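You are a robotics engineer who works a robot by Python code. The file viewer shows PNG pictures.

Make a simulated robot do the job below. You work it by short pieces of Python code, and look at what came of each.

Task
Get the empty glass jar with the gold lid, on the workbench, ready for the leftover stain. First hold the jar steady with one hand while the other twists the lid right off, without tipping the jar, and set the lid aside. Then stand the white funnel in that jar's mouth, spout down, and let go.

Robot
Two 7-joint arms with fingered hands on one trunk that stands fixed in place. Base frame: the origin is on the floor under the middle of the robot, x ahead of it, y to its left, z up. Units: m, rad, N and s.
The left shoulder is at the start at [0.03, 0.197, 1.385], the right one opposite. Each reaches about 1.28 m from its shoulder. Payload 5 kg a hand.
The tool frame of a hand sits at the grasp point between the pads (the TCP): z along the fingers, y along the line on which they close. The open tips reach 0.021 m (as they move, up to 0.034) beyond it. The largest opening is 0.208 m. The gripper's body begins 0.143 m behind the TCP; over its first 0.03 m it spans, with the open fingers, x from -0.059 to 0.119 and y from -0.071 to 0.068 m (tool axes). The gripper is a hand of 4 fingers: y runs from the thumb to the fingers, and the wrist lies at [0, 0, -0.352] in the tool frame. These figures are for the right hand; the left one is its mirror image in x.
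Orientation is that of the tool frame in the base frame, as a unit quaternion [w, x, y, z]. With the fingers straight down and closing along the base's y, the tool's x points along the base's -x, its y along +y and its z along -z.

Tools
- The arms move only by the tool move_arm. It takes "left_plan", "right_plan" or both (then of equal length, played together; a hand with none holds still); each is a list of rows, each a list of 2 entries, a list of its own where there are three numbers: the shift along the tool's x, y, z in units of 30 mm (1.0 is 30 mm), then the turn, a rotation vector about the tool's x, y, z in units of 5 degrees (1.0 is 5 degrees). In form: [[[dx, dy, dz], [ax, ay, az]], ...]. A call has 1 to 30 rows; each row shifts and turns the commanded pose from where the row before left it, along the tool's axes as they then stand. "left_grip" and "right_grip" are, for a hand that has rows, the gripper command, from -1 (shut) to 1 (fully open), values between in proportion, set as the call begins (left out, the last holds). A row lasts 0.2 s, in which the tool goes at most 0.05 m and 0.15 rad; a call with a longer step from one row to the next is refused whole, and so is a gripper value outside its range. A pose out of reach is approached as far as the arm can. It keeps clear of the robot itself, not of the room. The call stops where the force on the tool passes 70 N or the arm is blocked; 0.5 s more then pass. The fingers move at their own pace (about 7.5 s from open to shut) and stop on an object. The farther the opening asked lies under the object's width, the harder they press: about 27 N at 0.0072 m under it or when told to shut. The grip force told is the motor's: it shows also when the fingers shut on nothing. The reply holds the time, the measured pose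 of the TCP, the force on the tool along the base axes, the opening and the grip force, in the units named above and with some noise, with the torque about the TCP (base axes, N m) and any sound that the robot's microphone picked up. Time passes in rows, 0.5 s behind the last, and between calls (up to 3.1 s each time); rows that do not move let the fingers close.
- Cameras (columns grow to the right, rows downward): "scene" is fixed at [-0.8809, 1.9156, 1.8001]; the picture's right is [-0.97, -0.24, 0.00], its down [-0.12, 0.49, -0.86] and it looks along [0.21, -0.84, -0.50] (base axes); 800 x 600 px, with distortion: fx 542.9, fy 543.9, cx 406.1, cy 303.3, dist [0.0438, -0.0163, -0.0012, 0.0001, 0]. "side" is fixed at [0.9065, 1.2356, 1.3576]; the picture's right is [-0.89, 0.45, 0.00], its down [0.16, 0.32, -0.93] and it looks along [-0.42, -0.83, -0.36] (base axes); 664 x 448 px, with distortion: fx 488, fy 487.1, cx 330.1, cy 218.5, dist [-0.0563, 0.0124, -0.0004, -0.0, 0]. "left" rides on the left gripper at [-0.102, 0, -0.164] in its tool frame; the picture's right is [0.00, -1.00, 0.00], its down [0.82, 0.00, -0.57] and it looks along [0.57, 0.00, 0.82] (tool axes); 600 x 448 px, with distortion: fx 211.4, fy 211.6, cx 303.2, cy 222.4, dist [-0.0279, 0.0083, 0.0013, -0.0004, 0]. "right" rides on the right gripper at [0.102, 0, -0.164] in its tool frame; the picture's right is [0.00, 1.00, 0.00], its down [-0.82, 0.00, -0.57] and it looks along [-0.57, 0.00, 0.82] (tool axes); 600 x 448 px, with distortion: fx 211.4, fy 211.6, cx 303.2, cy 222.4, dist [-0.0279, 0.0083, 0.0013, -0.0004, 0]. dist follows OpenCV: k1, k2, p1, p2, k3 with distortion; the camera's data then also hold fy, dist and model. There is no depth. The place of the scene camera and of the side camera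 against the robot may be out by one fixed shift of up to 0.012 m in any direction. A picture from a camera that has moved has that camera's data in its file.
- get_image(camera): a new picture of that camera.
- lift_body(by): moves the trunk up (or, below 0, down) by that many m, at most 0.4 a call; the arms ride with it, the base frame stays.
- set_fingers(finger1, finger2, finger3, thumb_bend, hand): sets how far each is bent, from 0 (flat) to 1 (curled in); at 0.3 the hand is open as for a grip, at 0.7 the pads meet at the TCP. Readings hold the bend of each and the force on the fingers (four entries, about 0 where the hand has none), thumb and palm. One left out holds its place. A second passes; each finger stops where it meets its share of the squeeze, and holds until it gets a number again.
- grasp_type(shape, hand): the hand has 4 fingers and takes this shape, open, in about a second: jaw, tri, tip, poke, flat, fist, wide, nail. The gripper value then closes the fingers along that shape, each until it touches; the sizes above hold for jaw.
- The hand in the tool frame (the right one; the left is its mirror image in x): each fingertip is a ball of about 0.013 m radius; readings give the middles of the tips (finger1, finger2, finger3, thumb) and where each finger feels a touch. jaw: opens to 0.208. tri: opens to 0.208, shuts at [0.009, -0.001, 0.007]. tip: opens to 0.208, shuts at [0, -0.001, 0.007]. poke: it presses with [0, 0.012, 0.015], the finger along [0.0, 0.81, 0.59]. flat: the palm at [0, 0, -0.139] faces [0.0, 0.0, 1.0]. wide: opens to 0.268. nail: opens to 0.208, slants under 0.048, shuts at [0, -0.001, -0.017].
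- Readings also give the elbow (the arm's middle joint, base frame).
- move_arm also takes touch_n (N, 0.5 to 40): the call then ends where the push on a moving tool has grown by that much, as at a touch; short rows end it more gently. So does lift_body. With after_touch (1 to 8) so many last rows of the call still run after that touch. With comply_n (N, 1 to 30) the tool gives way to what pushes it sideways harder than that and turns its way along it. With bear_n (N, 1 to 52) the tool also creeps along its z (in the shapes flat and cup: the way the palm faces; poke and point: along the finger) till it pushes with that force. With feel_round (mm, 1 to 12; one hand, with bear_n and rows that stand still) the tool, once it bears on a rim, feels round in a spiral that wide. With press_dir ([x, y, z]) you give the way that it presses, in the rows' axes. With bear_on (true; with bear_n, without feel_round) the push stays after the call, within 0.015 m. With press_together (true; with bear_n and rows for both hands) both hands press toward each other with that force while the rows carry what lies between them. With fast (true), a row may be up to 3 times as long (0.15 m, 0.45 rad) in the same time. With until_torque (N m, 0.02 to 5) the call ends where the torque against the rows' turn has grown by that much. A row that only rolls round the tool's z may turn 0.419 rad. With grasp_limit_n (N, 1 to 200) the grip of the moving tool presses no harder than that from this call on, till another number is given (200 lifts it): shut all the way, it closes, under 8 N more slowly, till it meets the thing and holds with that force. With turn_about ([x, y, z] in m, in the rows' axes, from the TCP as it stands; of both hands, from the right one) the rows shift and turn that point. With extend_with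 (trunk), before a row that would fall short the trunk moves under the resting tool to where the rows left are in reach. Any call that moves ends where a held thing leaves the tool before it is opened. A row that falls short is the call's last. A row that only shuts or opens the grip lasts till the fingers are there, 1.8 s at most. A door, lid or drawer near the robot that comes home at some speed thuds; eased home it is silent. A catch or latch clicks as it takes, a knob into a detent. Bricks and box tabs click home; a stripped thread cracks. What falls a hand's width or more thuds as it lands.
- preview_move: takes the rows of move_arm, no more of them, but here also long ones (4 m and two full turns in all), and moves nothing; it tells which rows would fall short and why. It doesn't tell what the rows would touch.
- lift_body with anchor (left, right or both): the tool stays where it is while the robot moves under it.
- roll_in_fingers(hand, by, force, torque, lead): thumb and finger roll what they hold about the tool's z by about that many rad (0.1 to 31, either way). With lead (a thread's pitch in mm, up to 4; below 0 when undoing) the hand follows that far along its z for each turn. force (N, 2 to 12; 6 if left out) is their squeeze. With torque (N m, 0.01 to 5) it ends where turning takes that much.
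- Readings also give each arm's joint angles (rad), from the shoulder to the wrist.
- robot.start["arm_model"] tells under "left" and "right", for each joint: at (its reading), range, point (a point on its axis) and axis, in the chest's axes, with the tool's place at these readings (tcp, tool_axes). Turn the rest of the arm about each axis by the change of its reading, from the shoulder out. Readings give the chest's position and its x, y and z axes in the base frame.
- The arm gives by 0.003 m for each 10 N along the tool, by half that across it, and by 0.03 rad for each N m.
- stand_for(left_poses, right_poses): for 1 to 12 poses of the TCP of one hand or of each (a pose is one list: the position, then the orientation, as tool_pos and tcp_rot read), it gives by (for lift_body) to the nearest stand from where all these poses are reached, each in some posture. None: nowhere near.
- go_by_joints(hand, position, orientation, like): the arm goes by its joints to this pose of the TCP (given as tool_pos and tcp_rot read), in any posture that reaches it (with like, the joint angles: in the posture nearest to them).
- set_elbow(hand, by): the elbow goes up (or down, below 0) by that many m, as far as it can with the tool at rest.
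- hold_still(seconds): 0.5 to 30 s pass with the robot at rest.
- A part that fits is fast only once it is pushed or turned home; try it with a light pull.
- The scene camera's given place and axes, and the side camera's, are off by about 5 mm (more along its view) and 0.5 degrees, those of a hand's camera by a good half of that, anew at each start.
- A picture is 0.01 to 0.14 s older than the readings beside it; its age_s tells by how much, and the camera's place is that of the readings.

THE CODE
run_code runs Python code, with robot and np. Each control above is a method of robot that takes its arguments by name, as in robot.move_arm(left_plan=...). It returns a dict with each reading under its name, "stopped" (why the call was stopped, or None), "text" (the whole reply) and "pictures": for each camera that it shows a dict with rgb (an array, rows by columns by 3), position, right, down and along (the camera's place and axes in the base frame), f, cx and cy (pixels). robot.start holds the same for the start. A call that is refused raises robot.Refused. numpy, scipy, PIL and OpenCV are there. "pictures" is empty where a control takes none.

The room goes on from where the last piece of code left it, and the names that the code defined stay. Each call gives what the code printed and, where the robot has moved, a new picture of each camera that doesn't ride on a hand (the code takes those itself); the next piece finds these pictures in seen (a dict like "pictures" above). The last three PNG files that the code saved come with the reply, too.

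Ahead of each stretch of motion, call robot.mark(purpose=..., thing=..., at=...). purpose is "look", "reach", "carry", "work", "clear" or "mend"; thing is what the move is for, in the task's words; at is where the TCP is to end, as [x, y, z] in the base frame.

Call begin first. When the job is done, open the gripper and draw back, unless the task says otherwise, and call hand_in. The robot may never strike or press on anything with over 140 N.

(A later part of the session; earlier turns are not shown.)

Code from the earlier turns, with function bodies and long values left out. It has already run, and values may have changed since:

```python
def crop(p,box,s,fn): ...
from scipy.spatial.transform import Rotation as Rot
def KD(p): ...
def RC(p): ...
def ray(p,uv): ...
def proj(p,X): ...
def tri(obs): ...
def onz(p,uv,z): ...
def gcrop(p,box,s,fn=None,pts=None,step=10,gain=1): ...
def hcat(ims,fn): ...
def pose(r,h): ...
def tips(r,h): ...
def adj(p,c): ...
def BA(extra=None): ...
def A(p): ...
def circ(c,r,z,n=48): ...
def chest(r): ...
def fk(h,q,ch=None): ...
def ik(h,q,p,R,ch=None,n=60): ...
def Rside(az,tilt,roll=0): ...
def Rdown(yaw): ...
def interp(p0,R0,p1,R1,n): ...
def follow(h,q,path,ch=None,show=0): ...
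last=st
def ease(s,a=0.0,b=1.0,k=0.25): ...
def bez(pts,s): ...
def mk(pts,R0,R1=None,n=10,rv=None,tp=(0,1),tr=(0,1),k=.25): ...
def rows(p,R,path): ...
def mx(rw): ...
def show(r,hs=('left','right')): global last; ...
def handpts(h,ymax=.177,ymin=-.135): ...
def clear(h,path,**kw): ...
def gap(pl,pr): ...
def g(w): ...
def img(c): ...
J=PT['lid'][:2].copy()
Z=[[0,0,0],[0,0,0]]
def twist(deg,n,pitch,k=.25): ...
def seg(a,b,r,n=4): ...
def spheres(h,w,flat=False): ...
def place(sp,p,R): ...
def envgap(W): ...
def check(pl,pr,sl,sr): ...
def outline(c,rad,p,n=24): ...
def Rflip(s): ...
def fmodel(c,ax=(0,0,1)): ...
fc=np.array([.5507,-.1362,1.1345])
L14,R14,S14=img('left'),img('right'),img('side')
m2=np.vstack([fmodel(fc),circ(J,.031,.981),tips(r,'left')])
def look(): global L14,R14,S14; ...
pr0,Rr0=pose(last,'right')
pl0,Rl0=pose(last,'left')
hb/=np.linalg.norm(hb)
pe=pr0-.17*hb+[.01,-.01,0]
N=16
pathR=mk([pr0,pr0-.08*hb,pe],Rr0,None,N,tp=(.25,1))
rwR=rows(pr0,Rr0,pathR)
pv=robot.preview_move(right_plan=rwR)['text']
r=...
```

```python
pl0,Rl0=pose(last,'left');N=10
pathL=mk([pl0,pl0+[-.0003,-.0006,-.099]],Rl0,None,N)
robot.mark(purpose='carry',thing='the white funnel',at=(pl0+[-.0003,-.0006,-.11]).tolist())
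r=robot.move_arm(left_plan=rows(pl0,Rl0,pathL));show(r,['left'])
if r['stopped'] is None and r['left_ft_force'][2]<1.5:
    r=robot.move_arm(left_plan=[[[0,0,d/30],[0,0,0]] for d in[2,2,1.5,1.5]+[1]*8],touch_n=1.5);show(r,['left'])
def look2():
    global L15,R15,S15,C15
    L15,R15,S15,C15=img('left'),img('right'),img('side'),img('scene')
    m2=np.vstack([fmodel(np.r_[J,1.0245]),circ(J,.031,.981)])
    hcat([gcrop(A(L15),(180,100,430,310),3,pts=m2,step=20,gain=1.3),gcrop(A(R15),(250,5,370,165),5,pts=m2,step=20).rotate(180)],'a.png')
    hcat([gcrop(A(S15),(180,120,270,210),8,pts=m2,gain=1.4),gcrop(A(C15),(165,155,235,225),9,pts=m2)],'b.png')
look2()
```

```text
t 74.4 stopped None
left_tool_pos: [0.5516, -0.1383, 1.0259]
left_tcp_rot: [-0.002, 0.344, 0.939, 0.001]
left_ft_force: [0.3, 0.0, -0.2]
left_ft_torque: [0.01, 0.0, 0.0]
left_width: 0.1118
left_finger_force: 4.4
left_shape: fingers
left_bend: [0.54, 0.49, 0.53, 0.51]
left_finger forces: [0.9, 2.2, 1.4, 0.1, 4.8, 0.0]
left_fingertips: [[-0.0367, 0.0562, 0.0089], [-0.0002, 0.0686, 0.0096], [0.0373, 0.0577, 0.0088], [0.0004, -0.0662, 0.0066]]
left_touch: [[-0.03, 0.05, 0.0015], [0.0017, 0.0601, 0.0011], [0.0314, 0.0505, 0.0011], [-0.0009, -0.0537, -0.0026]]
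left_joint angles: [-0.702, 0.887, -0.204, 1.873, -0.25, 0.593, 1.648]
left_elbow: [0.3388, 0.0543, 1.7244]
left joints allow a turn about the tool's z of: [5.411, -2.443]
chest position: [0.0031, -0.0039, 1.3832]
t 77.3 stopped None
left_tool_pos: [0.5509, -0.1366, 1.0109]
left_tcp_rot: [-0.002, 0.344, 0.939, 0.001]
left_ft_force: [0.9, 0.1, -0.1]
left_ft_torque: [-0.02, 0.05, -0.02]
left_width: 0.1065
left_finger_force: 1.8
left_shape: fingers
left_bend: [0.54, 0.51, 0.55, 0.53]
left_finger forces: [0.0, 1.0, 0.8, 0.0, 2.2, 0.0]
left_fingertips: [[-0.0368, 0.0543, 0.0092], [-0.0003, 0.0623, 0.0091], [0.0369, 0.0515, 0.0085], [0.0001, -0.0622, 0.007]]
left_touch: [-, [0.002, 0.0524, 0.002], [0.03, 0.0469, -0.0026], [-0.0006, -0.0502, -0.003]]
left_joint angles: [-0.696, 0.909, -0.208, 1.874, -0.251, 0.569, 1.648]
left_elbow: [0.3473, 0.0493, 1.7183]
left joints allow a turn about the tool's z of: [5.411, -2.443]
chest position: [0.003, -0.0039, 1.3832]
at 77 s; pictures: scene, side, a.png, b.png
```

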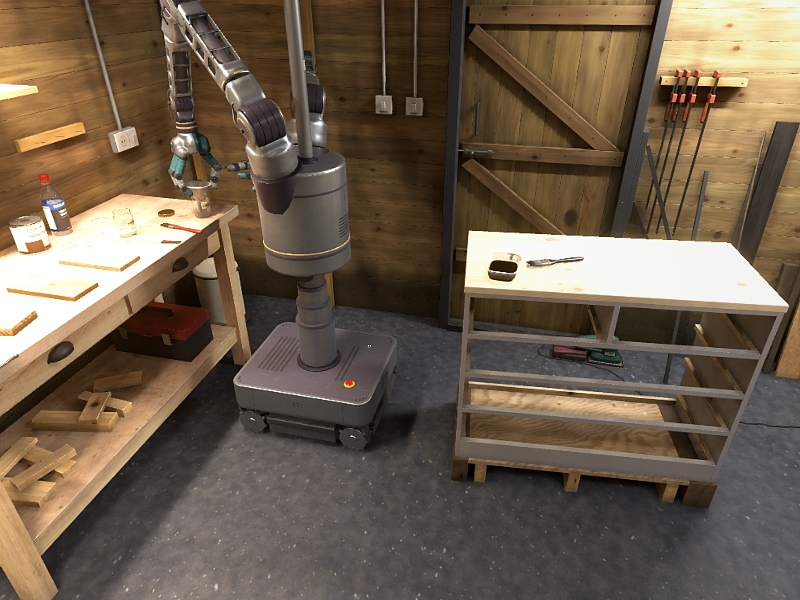

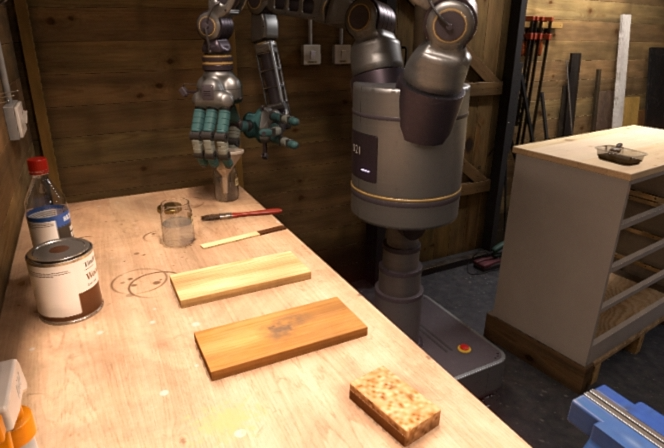

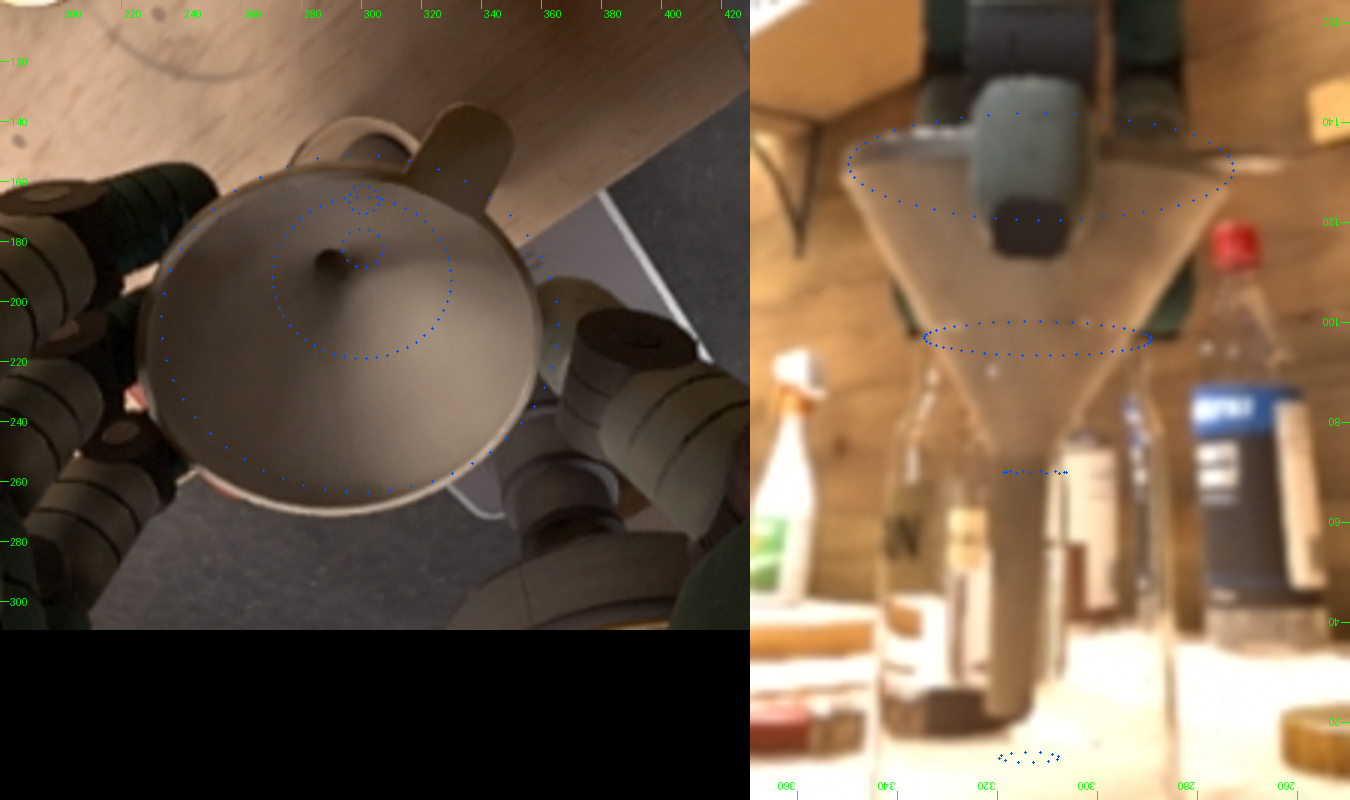

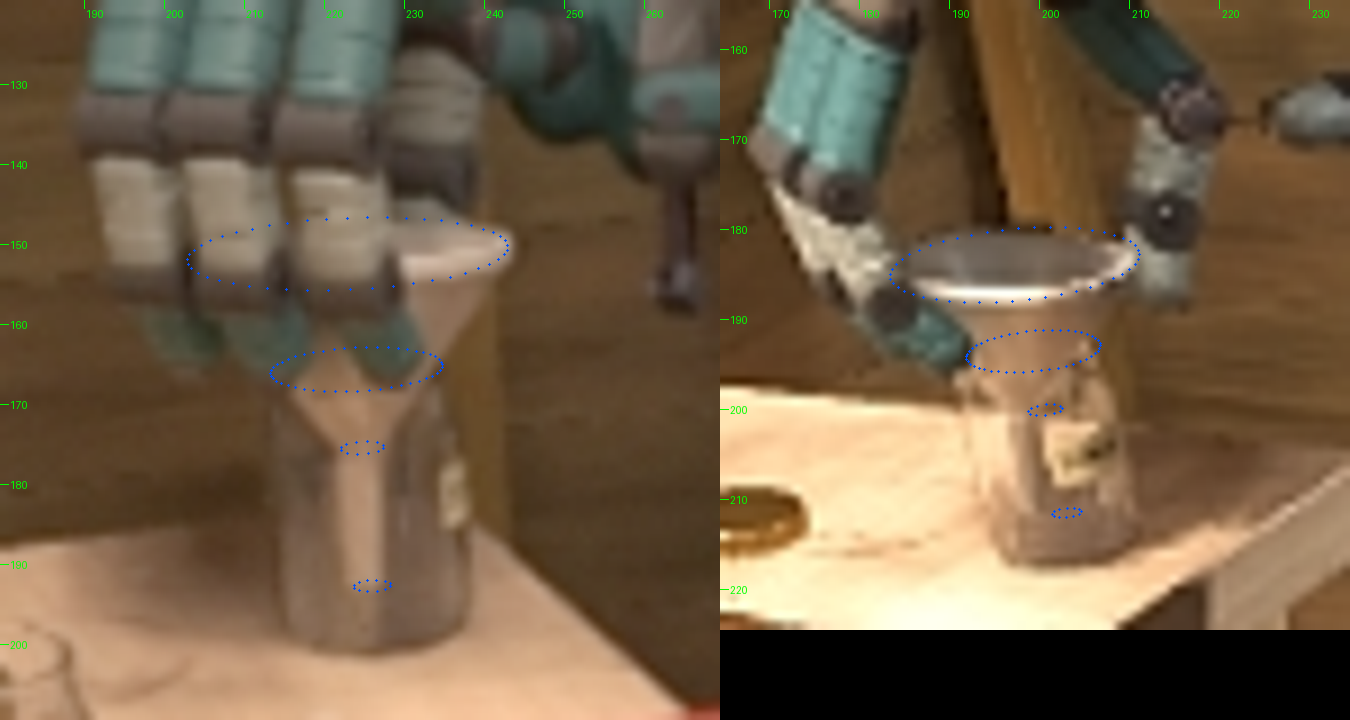

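```python
tp_,e1=tri([(A(R15),(317.8,21)),(A(S15),(224.7,192.5)),(A(C15),(198.5,211.5))])
nk,e2=tri([(A(R15),(314.5,73.5)),(A(L15),(289.5,187)),(A(S15),(224.3,175)),(A(C15),(198,200))])
ax=(nk-tp_)/np.linalg.norm(nk-tp_);print(tp_,e1,nk,e2,ax,np.degrees(np.arccos(ax[2])))
m2=np.vstack([fmodel(nk+.0735*ax,ax),circ(J,.031,.981),circ(J,.035,.884)])
hcat([gcrop(A(L15),(200,110,400,300),4,pts=m2,step=20,gain=1.3),gcrop(A(R15),(250,0,370,155),5,pts=m2,step=20).rotate(180)],'a.png')
hcat([gcrop(A(S15),(180,120,270,210),8,pts=m2,gain=1.4),gcrop(A(C15),(165,155,235,225),9,pts=m2)],'b.png')
```

```text
[ 0.5603 -0.1166  0.9037] [array([-0.4,  1.7]), array([0.1, 0.5]), array([0.1, 0. ])] [ 0.5565 -0.1238  0.9555] [array([0.4, 0.1]), array([ 0.2, -0. ]), array([-0.1,  0.2]), array([-0. , -0.1])] [-0.0732 -0.1363  0.988 ] 8.900193725321067
at 77 s; pictures: a.png, b.png
```

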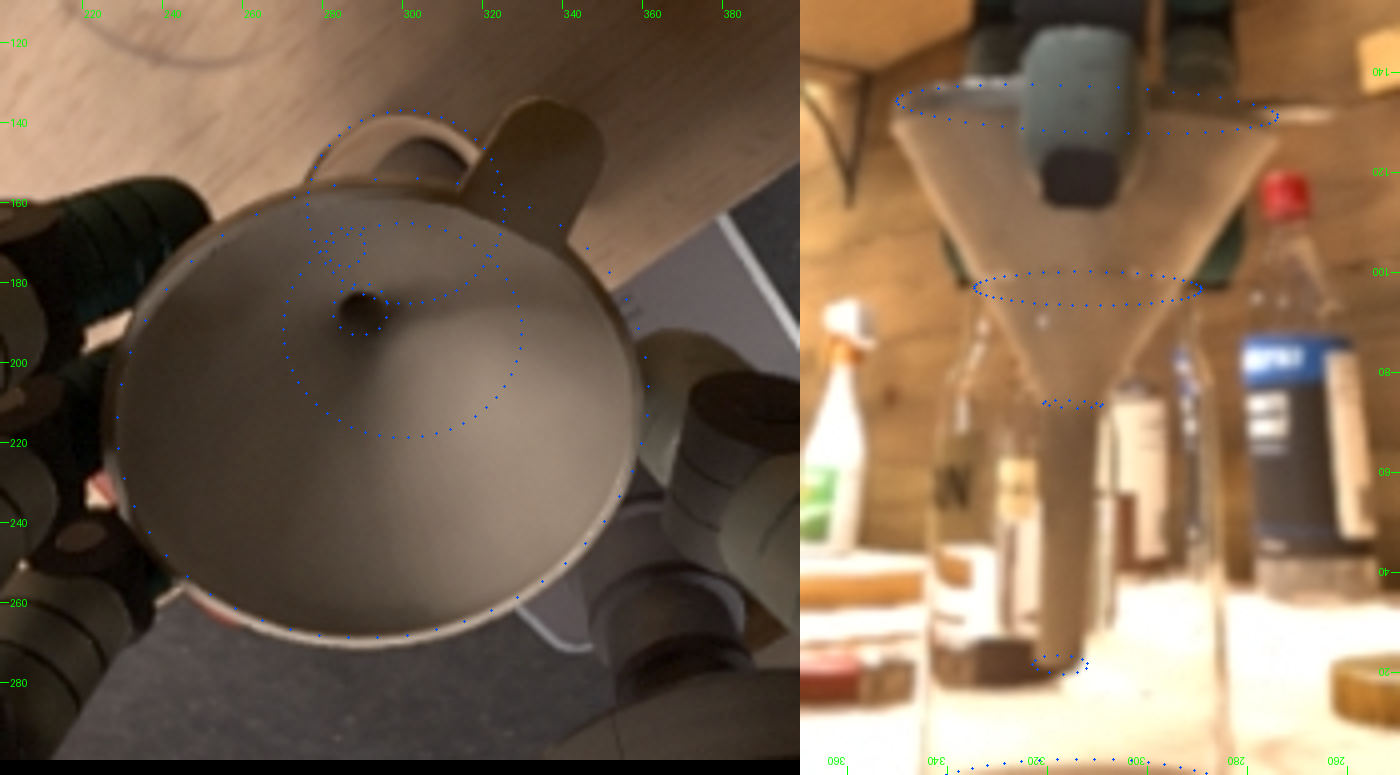

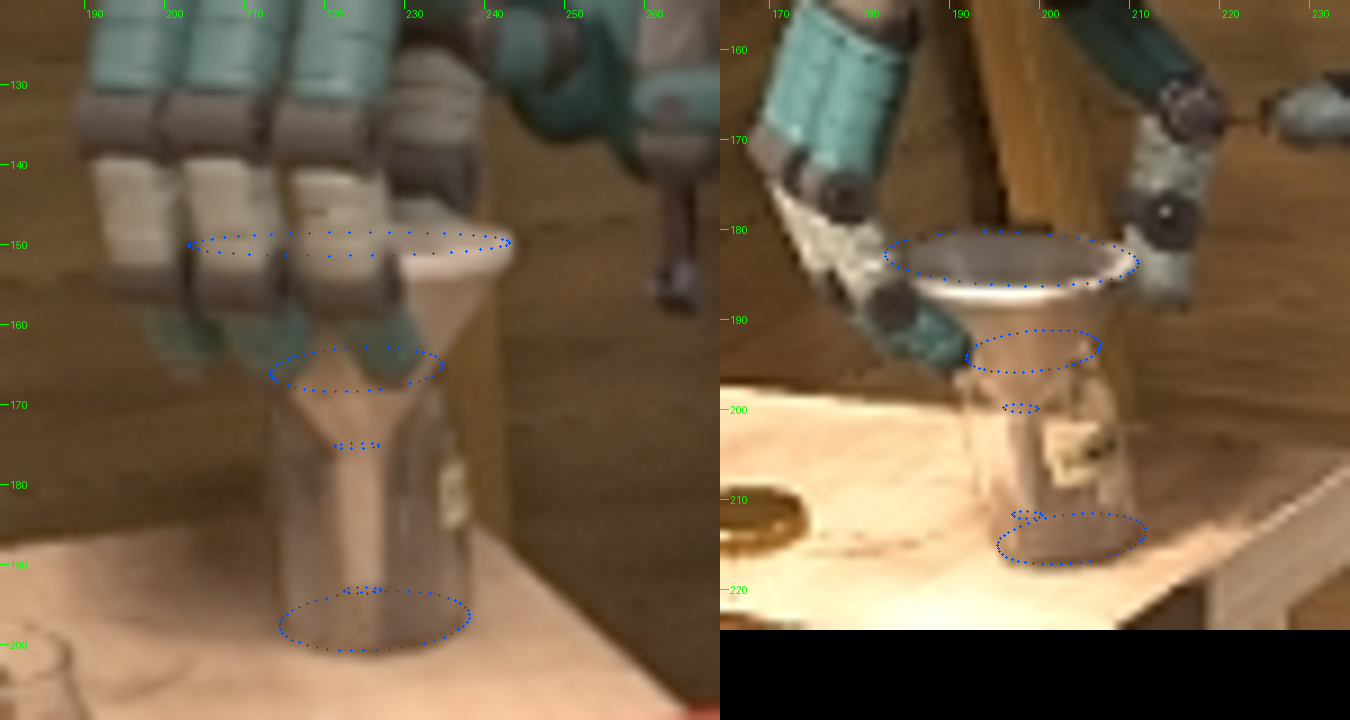

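```python
pl0,Rl0=pose(last,'left');ax2=np.array([-.062,-.118,.99]);ax2/=np.linalg.norm(ax2)
v=np.cross(ax2,[0,0,1.]);rv=v/np.linalg.norm(v)*np.arccos(ax2[2]);tgt=np.r_[J+[.0002,.0015],.9515];N=8
pathL=[]
for s in np.arange(1,N+1)/N:
    e=float(ease(s));Q=Rot.from_rotvec(rv*e).as_matrix();pathL.append((nk+(tgt-nk)*e+Q@(pl0-nk),Q@Rl0))
pe,Re=pathL[-1];ft=pe+np.array(last['left_fingertips'])@Re.T;print(pe-pl0,ft,np.linalg.norm(ft[:,:2]-J,axis=1))
robot.mark(purpose='carry',thing='the white funnel',at=pe.tolist())
r=robot.move_arm(left_plan=rows(pl0,Rl0,pathL));show(r,['left']);look2()
```

```text
[-0.0013 -0.0038 -0.0027] [[ 0.6119 -0.1241  0.993 ]
 [ 0.5892 -0.0945  0.9911]
 [ 0.5539 -0.0786  0.9922]
 [ 0.5091 -0.1881  1.0094]] [0.0616 0.0558 0.0571 0.0674]
t 79.2 stopped None
left_tool_pos: [0.5498, -0.141, 1.0083]
left_tcp_rot: [-0.009, 0.343, 0.937, -0.063]
left_ft_force: [-0.4, 0.2, 1.0]
left_ft_torque: [-0.02, 0.0, 0.0]
left_width: 0.1064
left_finger_force: 1.1
left_shape: fingers
left_bend: [0.54, 0.52, 0.56, 0.53]
left_finger forces: [0.1, 1.0, 0.1, 0.0, 1.3, 0.1]
left_fingertips: [[-0.0368, 0.0543, 0.0092], [0.0004, 0.0592, 0.0088], [0.0373, 0.0492, 0.0082], [0.0001, -0.0622, 0.007]]
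left_touch: [-, [0.0004, 0.05, 0.0039], -, [-0.001, -0.049, -0.0034]]
left_joint angles: [-0.545, 0.885, -0.103, 1.878, -0.195, 0.546, 1.527]
left_elbow: [0.3711, 0.0998, 1.7066]
left joints allow a turn about the tool's z of: [5.236, -2.443]
chest position: [0.0032, -0.0038, 1.3831]
at 79 s; pictures: scene, side, a.png, b.png
```

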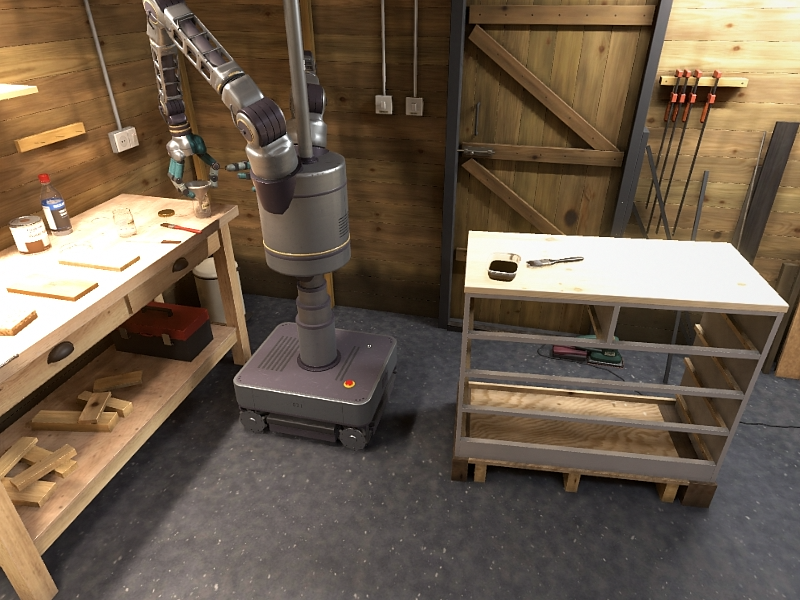

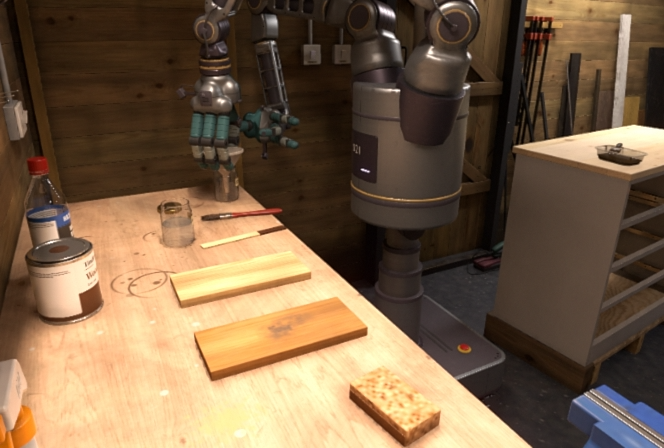

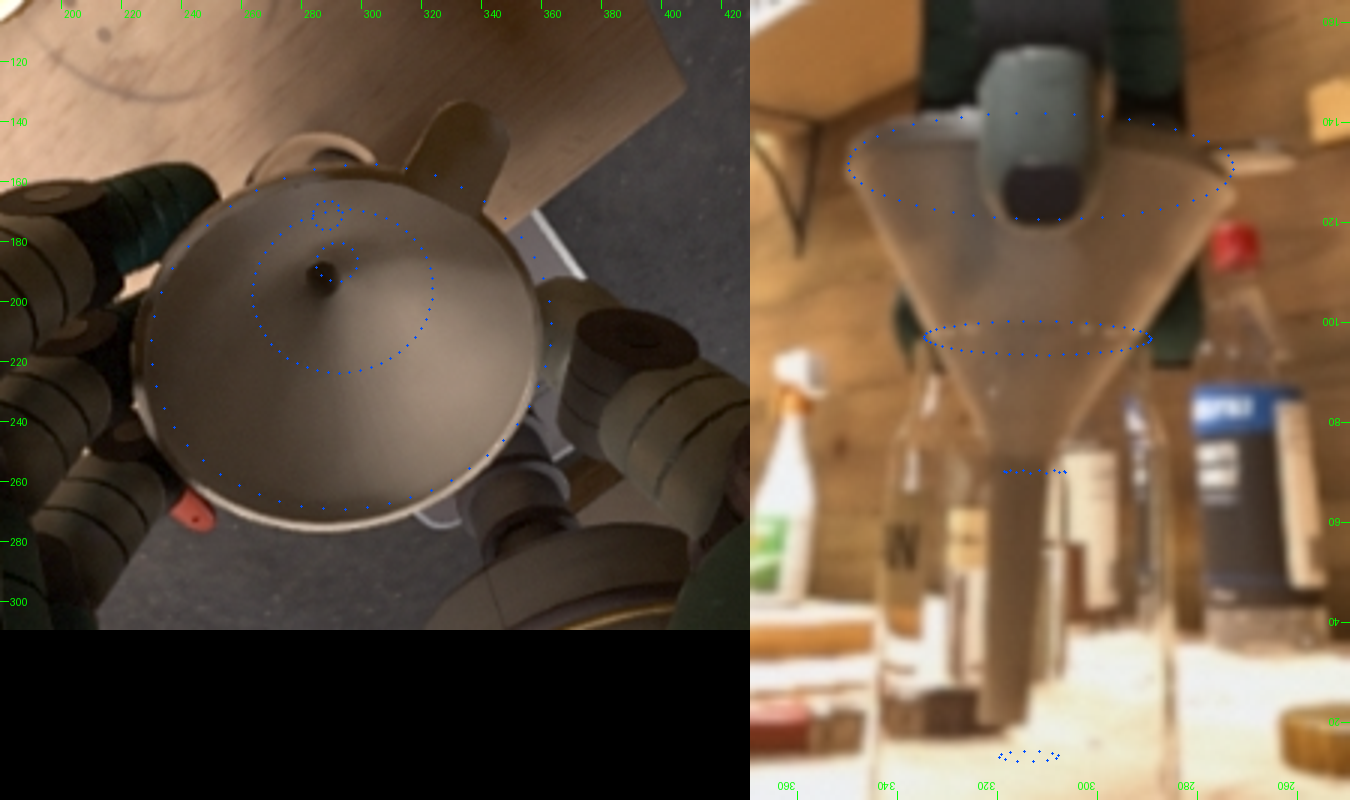

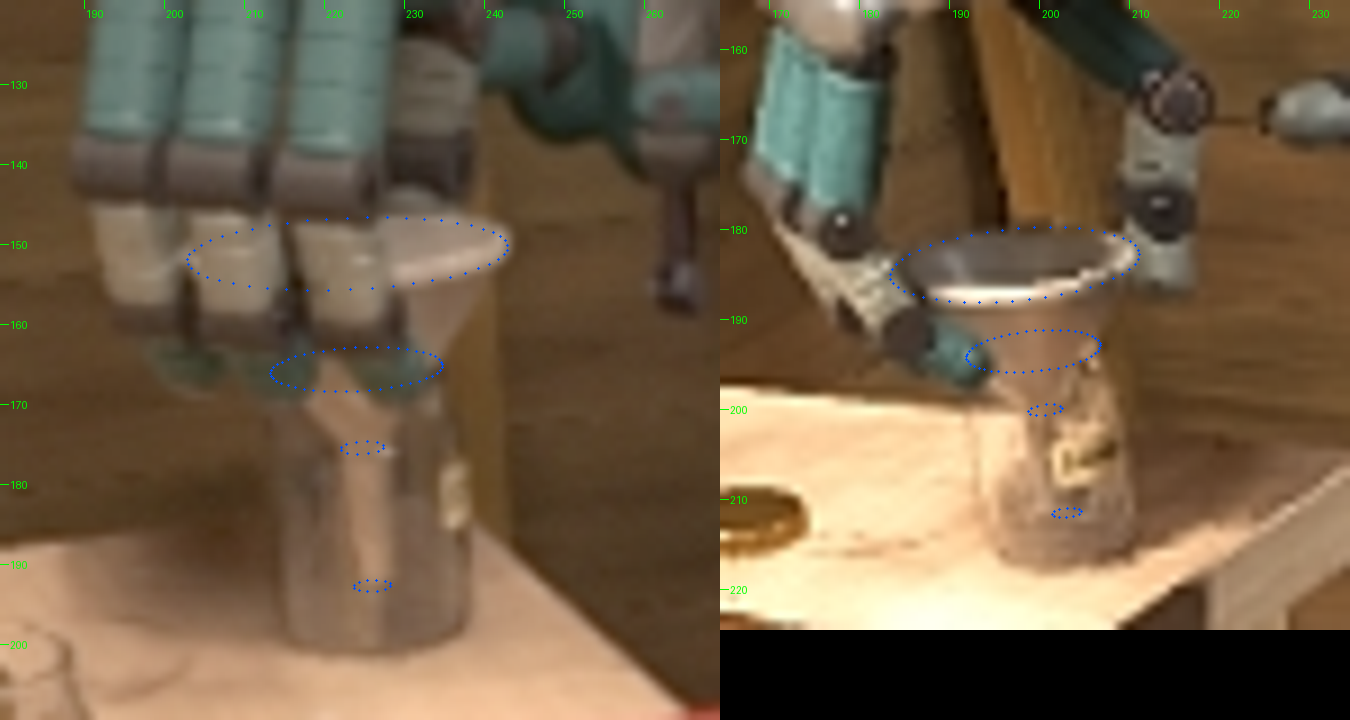

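```python
robot.mark(purpose='clear',thing='the white funnel',at=list(map(float,last['left_tool_pos'])))
r=robot.move_arm(left_plan=[Z]*9,left_grip=g(.165));show(r,['left']);look2()
```

```text
t 82.8 stopped None
left_tool_pos: [0.5499, -0.1408, 1.0083]
left_tcp_rot: [-0.009, 0.343, 0.937, -0.064]
left_ft_force: [0.0, 0.3, -0.1]
left_mean force: [0.0, 0.01, 0.03]
left_ft_torque: [0.0, 0.0, 0.01]
left_width: 0.164
left_finger_force: 0.0
left_shape: jaw
left_bend: [0.39, 0.38, 0.38, 0.39]
left_finger forces: [0.1, 0.0, 0.0, 0.1, 0.0, 0.0]
left_fingertips: [[-0.037, 0.0953, 0.0076], [-0.0001, 0.096, 0.0086], [0.0372, 0.0948, 0.0093], [0.0008, -0.0968, 0.0064]]
left_joint angles: [-0.543, 0.885, -0.101, 1.878, -0.194, 0.546, 1.525]
left_elbow: [0.375, 0.0994, 1.7069]
left joints allow a turn about the tool's z of: [5.236, -2.443]
chest position: [0.0032, -0.0037, 1.3832]
at 83 s; pictures: scene, side, a.png, b.png
```

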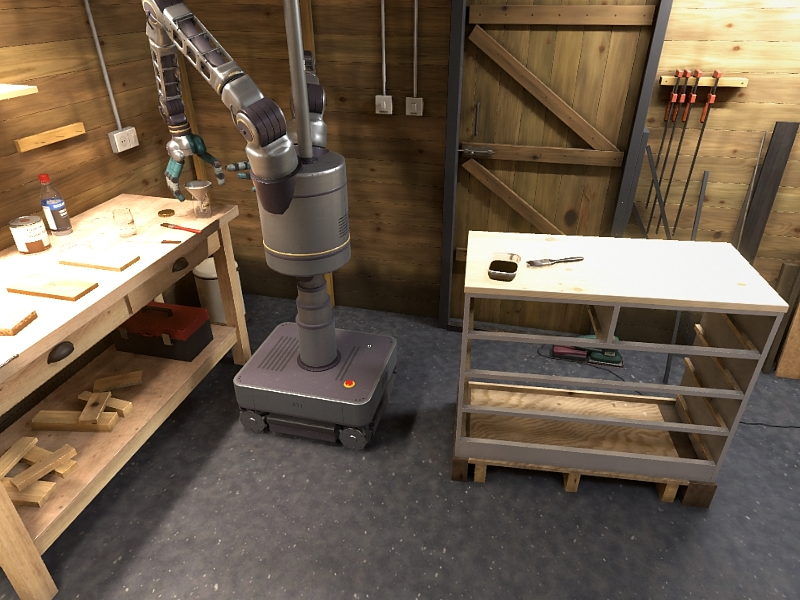

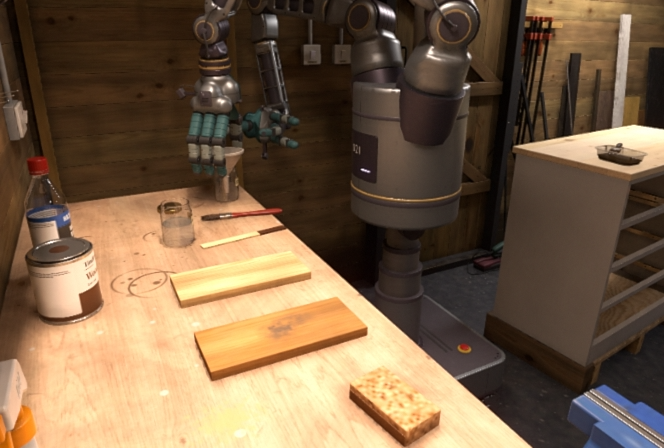

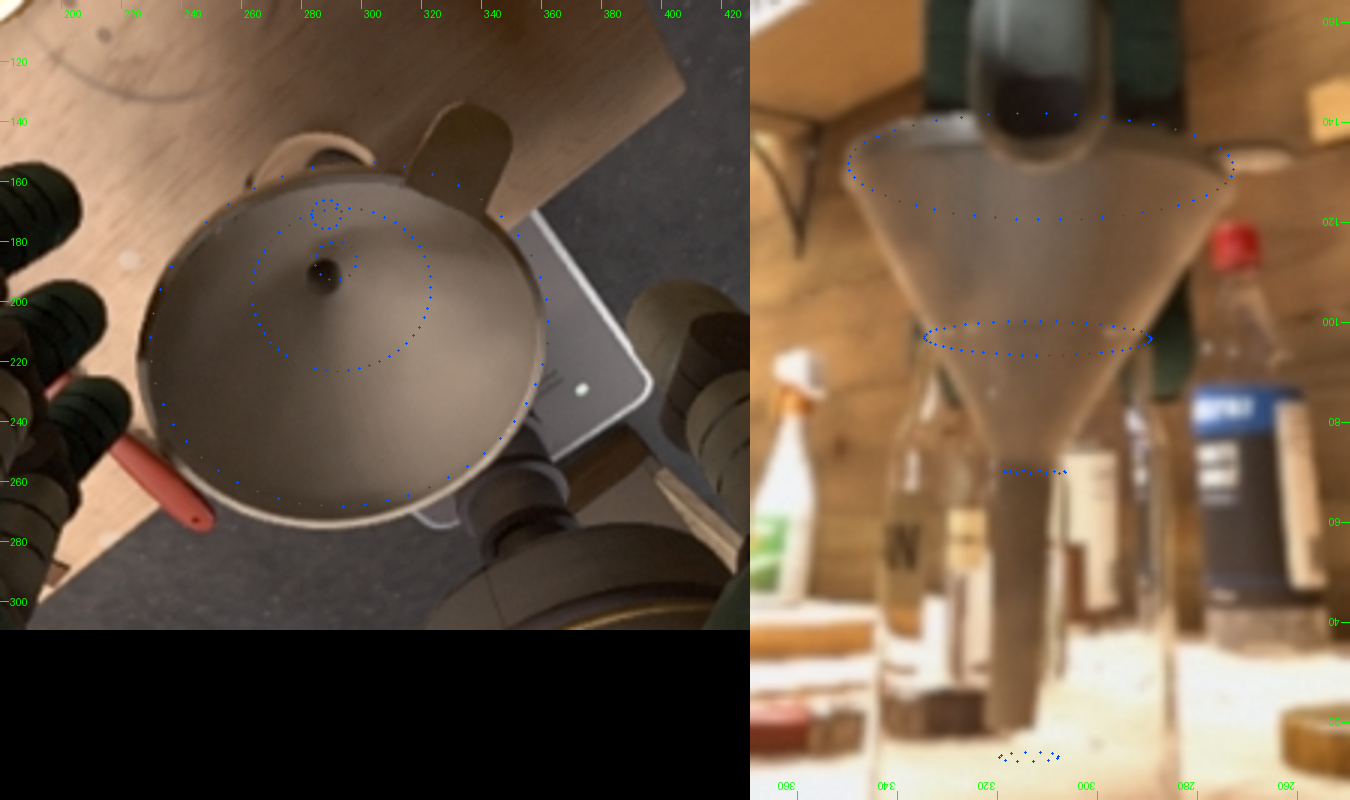

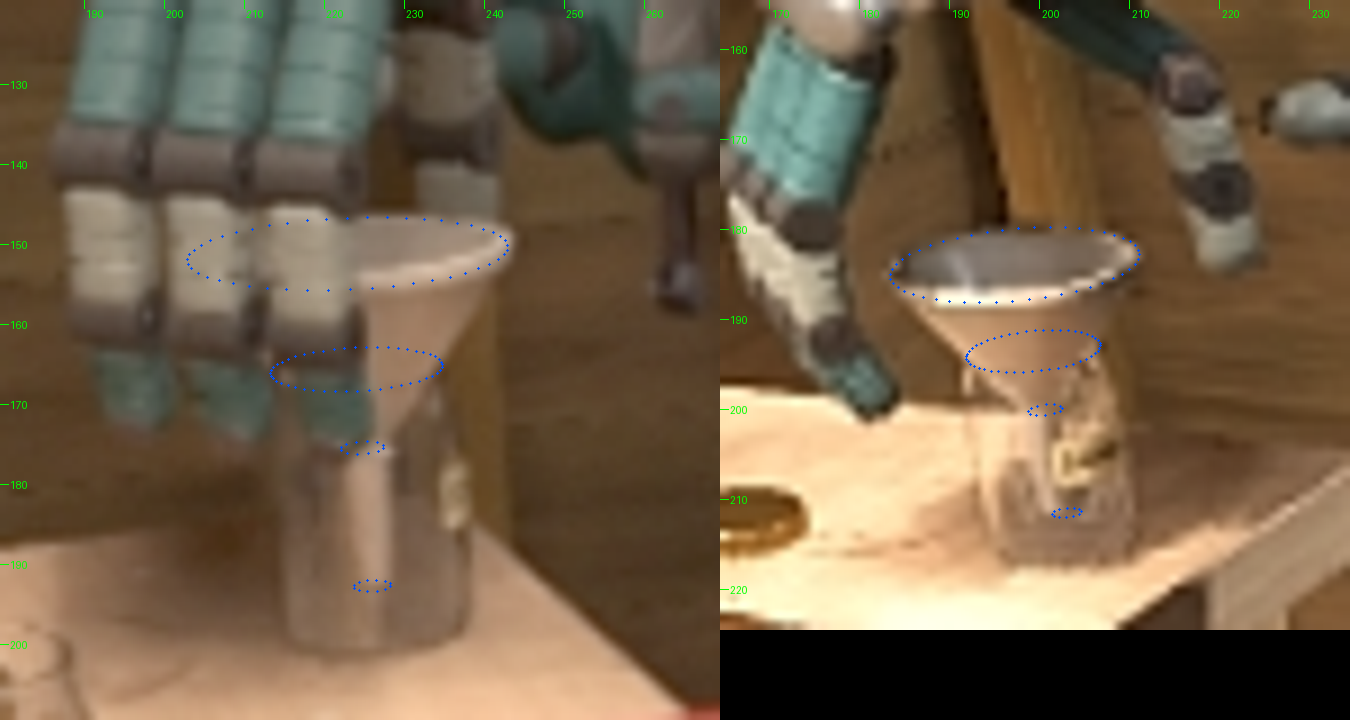

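```python
pl0,Rl0=pose(last,'left');pr0,Rr0=pose(last,'right');N=10
pe=pl0+[.02,.07,.21]
pathL=mk([pl0,pl0+[.005,.008,.13],pe],Rl0,None,N)
check(pathL,[(pr0,Rr0)]*N,spheres('left',.165),spheres('right',.11,True))
robot.mark(purpose='clear',thing='the white funnel',at=pe.tolist())
r=robot.move_arm(left_plan=rows(pl0,Rl0,pathL));show(r,['left']);look2()
gcrop(L15,(0,0,600,448),2,'c.png',step=50)
```

```text
{'L': {'jar': 0.04, 'lid': 0.1, 'jar2': 0.16, 'bottle': 0.318, 'can': 0.449, 'bench': 0.1, 'wall': 0.409}, 'R': {'jar': 0.142, 'lid': 0.297, 'jar2': 0.447, 'bottle': 0.636, 'can': 0.747, 'bench': 0.147, 'wall': 0.582}} between [0.044 0.049 0.065 0.082 0.102 0.126 0.15  0.174 0.189 0.194]
t 85.5 stopped None
left_tool_pos: [0.572, -0.0703, 1.218]
left_tcp_rot: [-0.008, 0.343, 0.937, -0.065]
left_ft_force: [0.2, -0.7, 0.1]
left_ft_torque: [-0.02, 0.01, 0.0]
left_width: 0.164
left_finger_force: 0.0
left_shape: jaw
left_bend: [0.39, 0.38, 0.38, 0.39]
left_finger forces: [0.0, 0.0, 0.0, 0.0, 0.0, 0.0]
left_fingertips: [[-0.037, 0.0953, 0.0076], [-0.0001, 0.0953, 0.0094], [0.0372, 0.0948, 0.0093], [0.0008, -0.0968, 0.0064]]
left_joint angles: [-0.517, 0.545, -0.079, 1.834, -0.18, 0.925, 1.445]
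left_elbow: [0.2779, 0.2006, 1.7955]
left joints allow a turn about the tool's z of: [5.236, -2.618]
chest position: [0.0035, -0.0037, 1.3847]
at 85 s; pictures: scene, side, a.png, b.png, c.png
```

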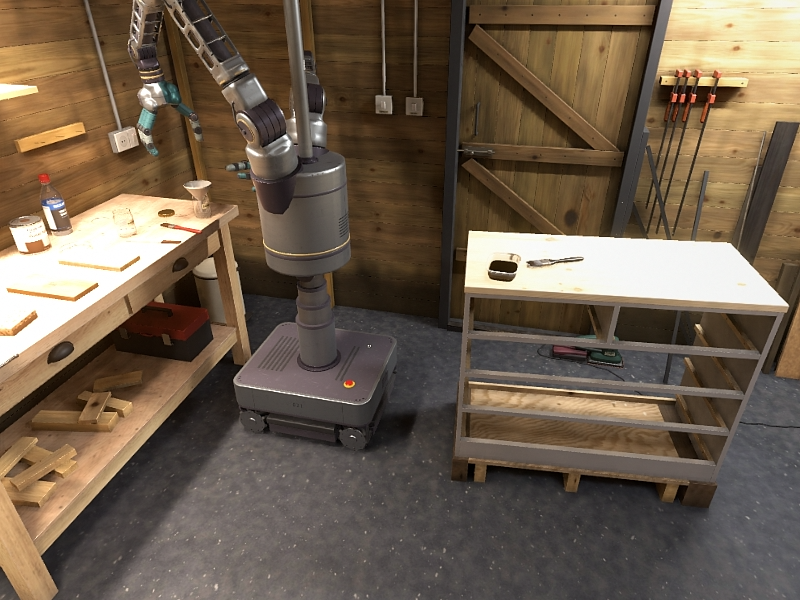

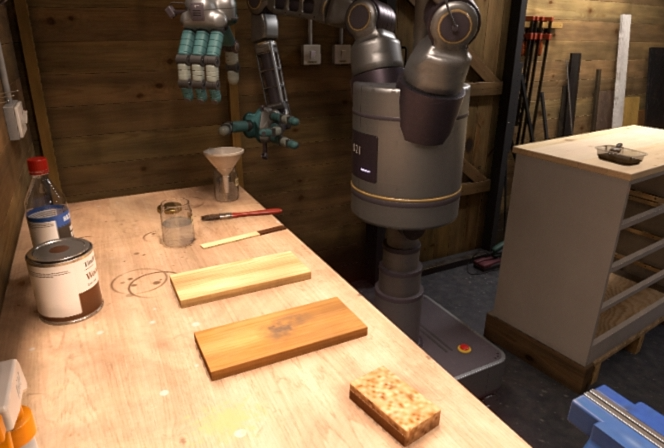

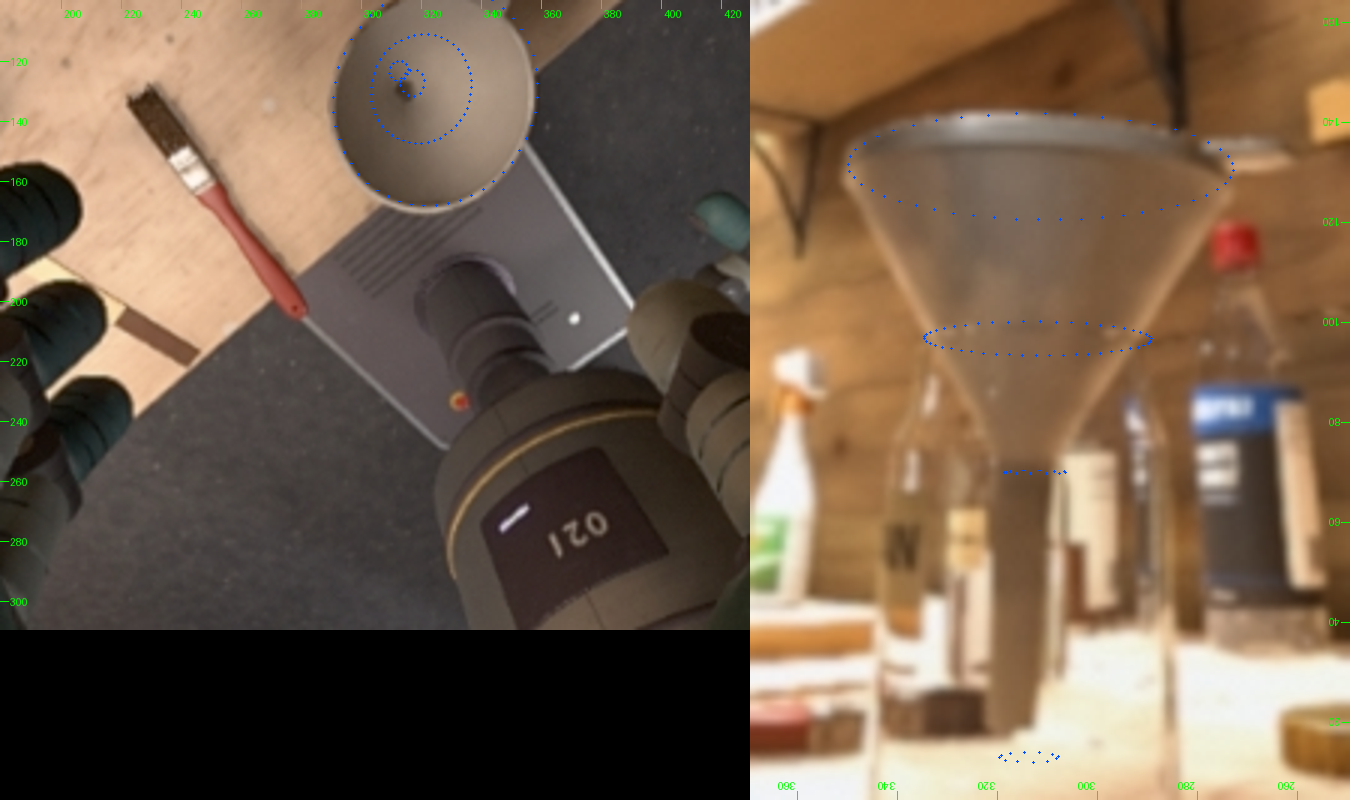

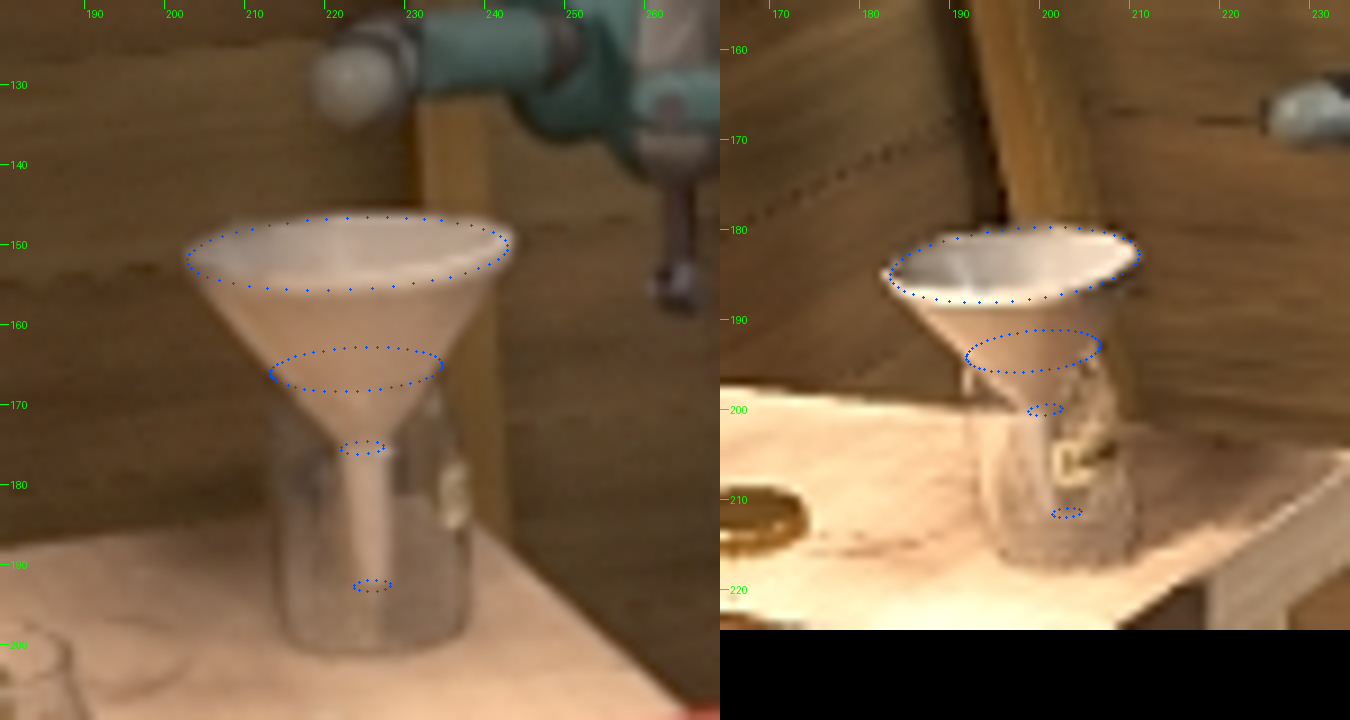

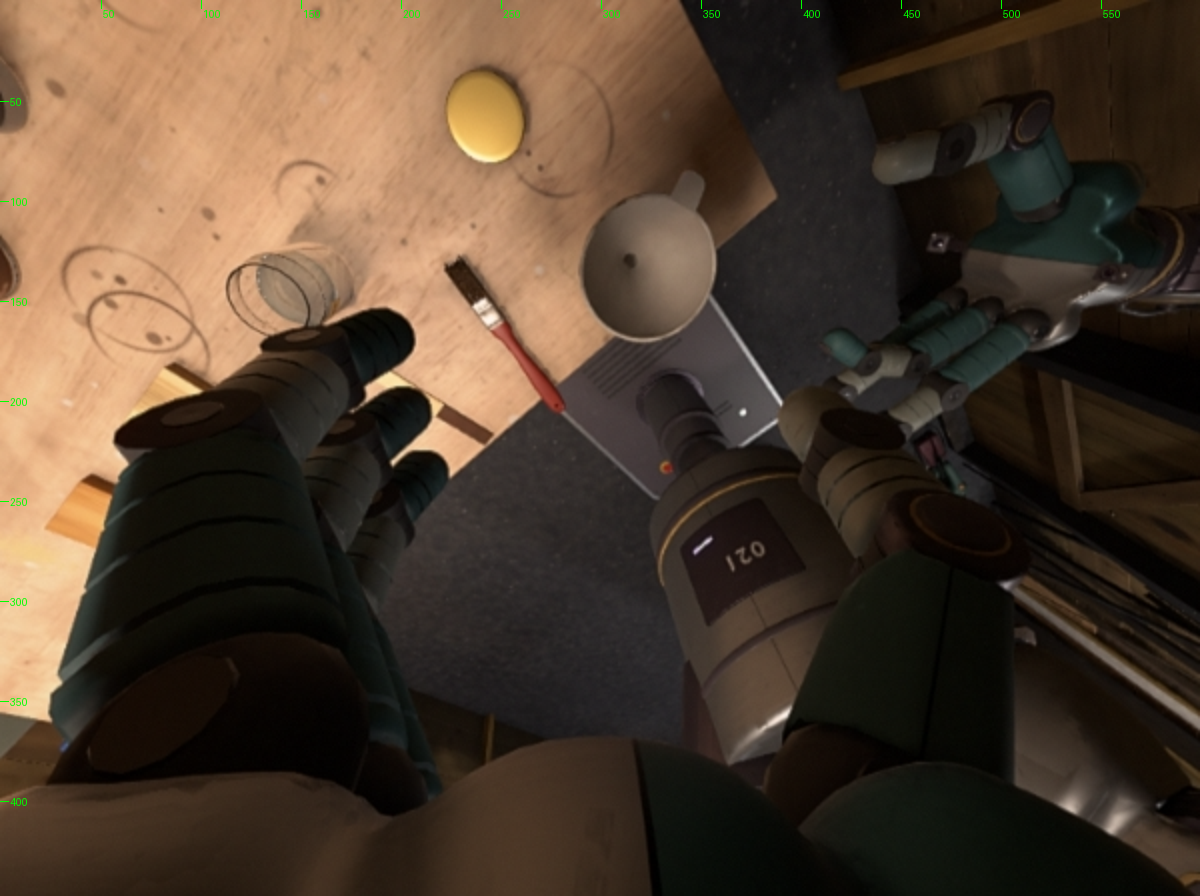

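Request:
hand_in()

```text
Handed in.
```

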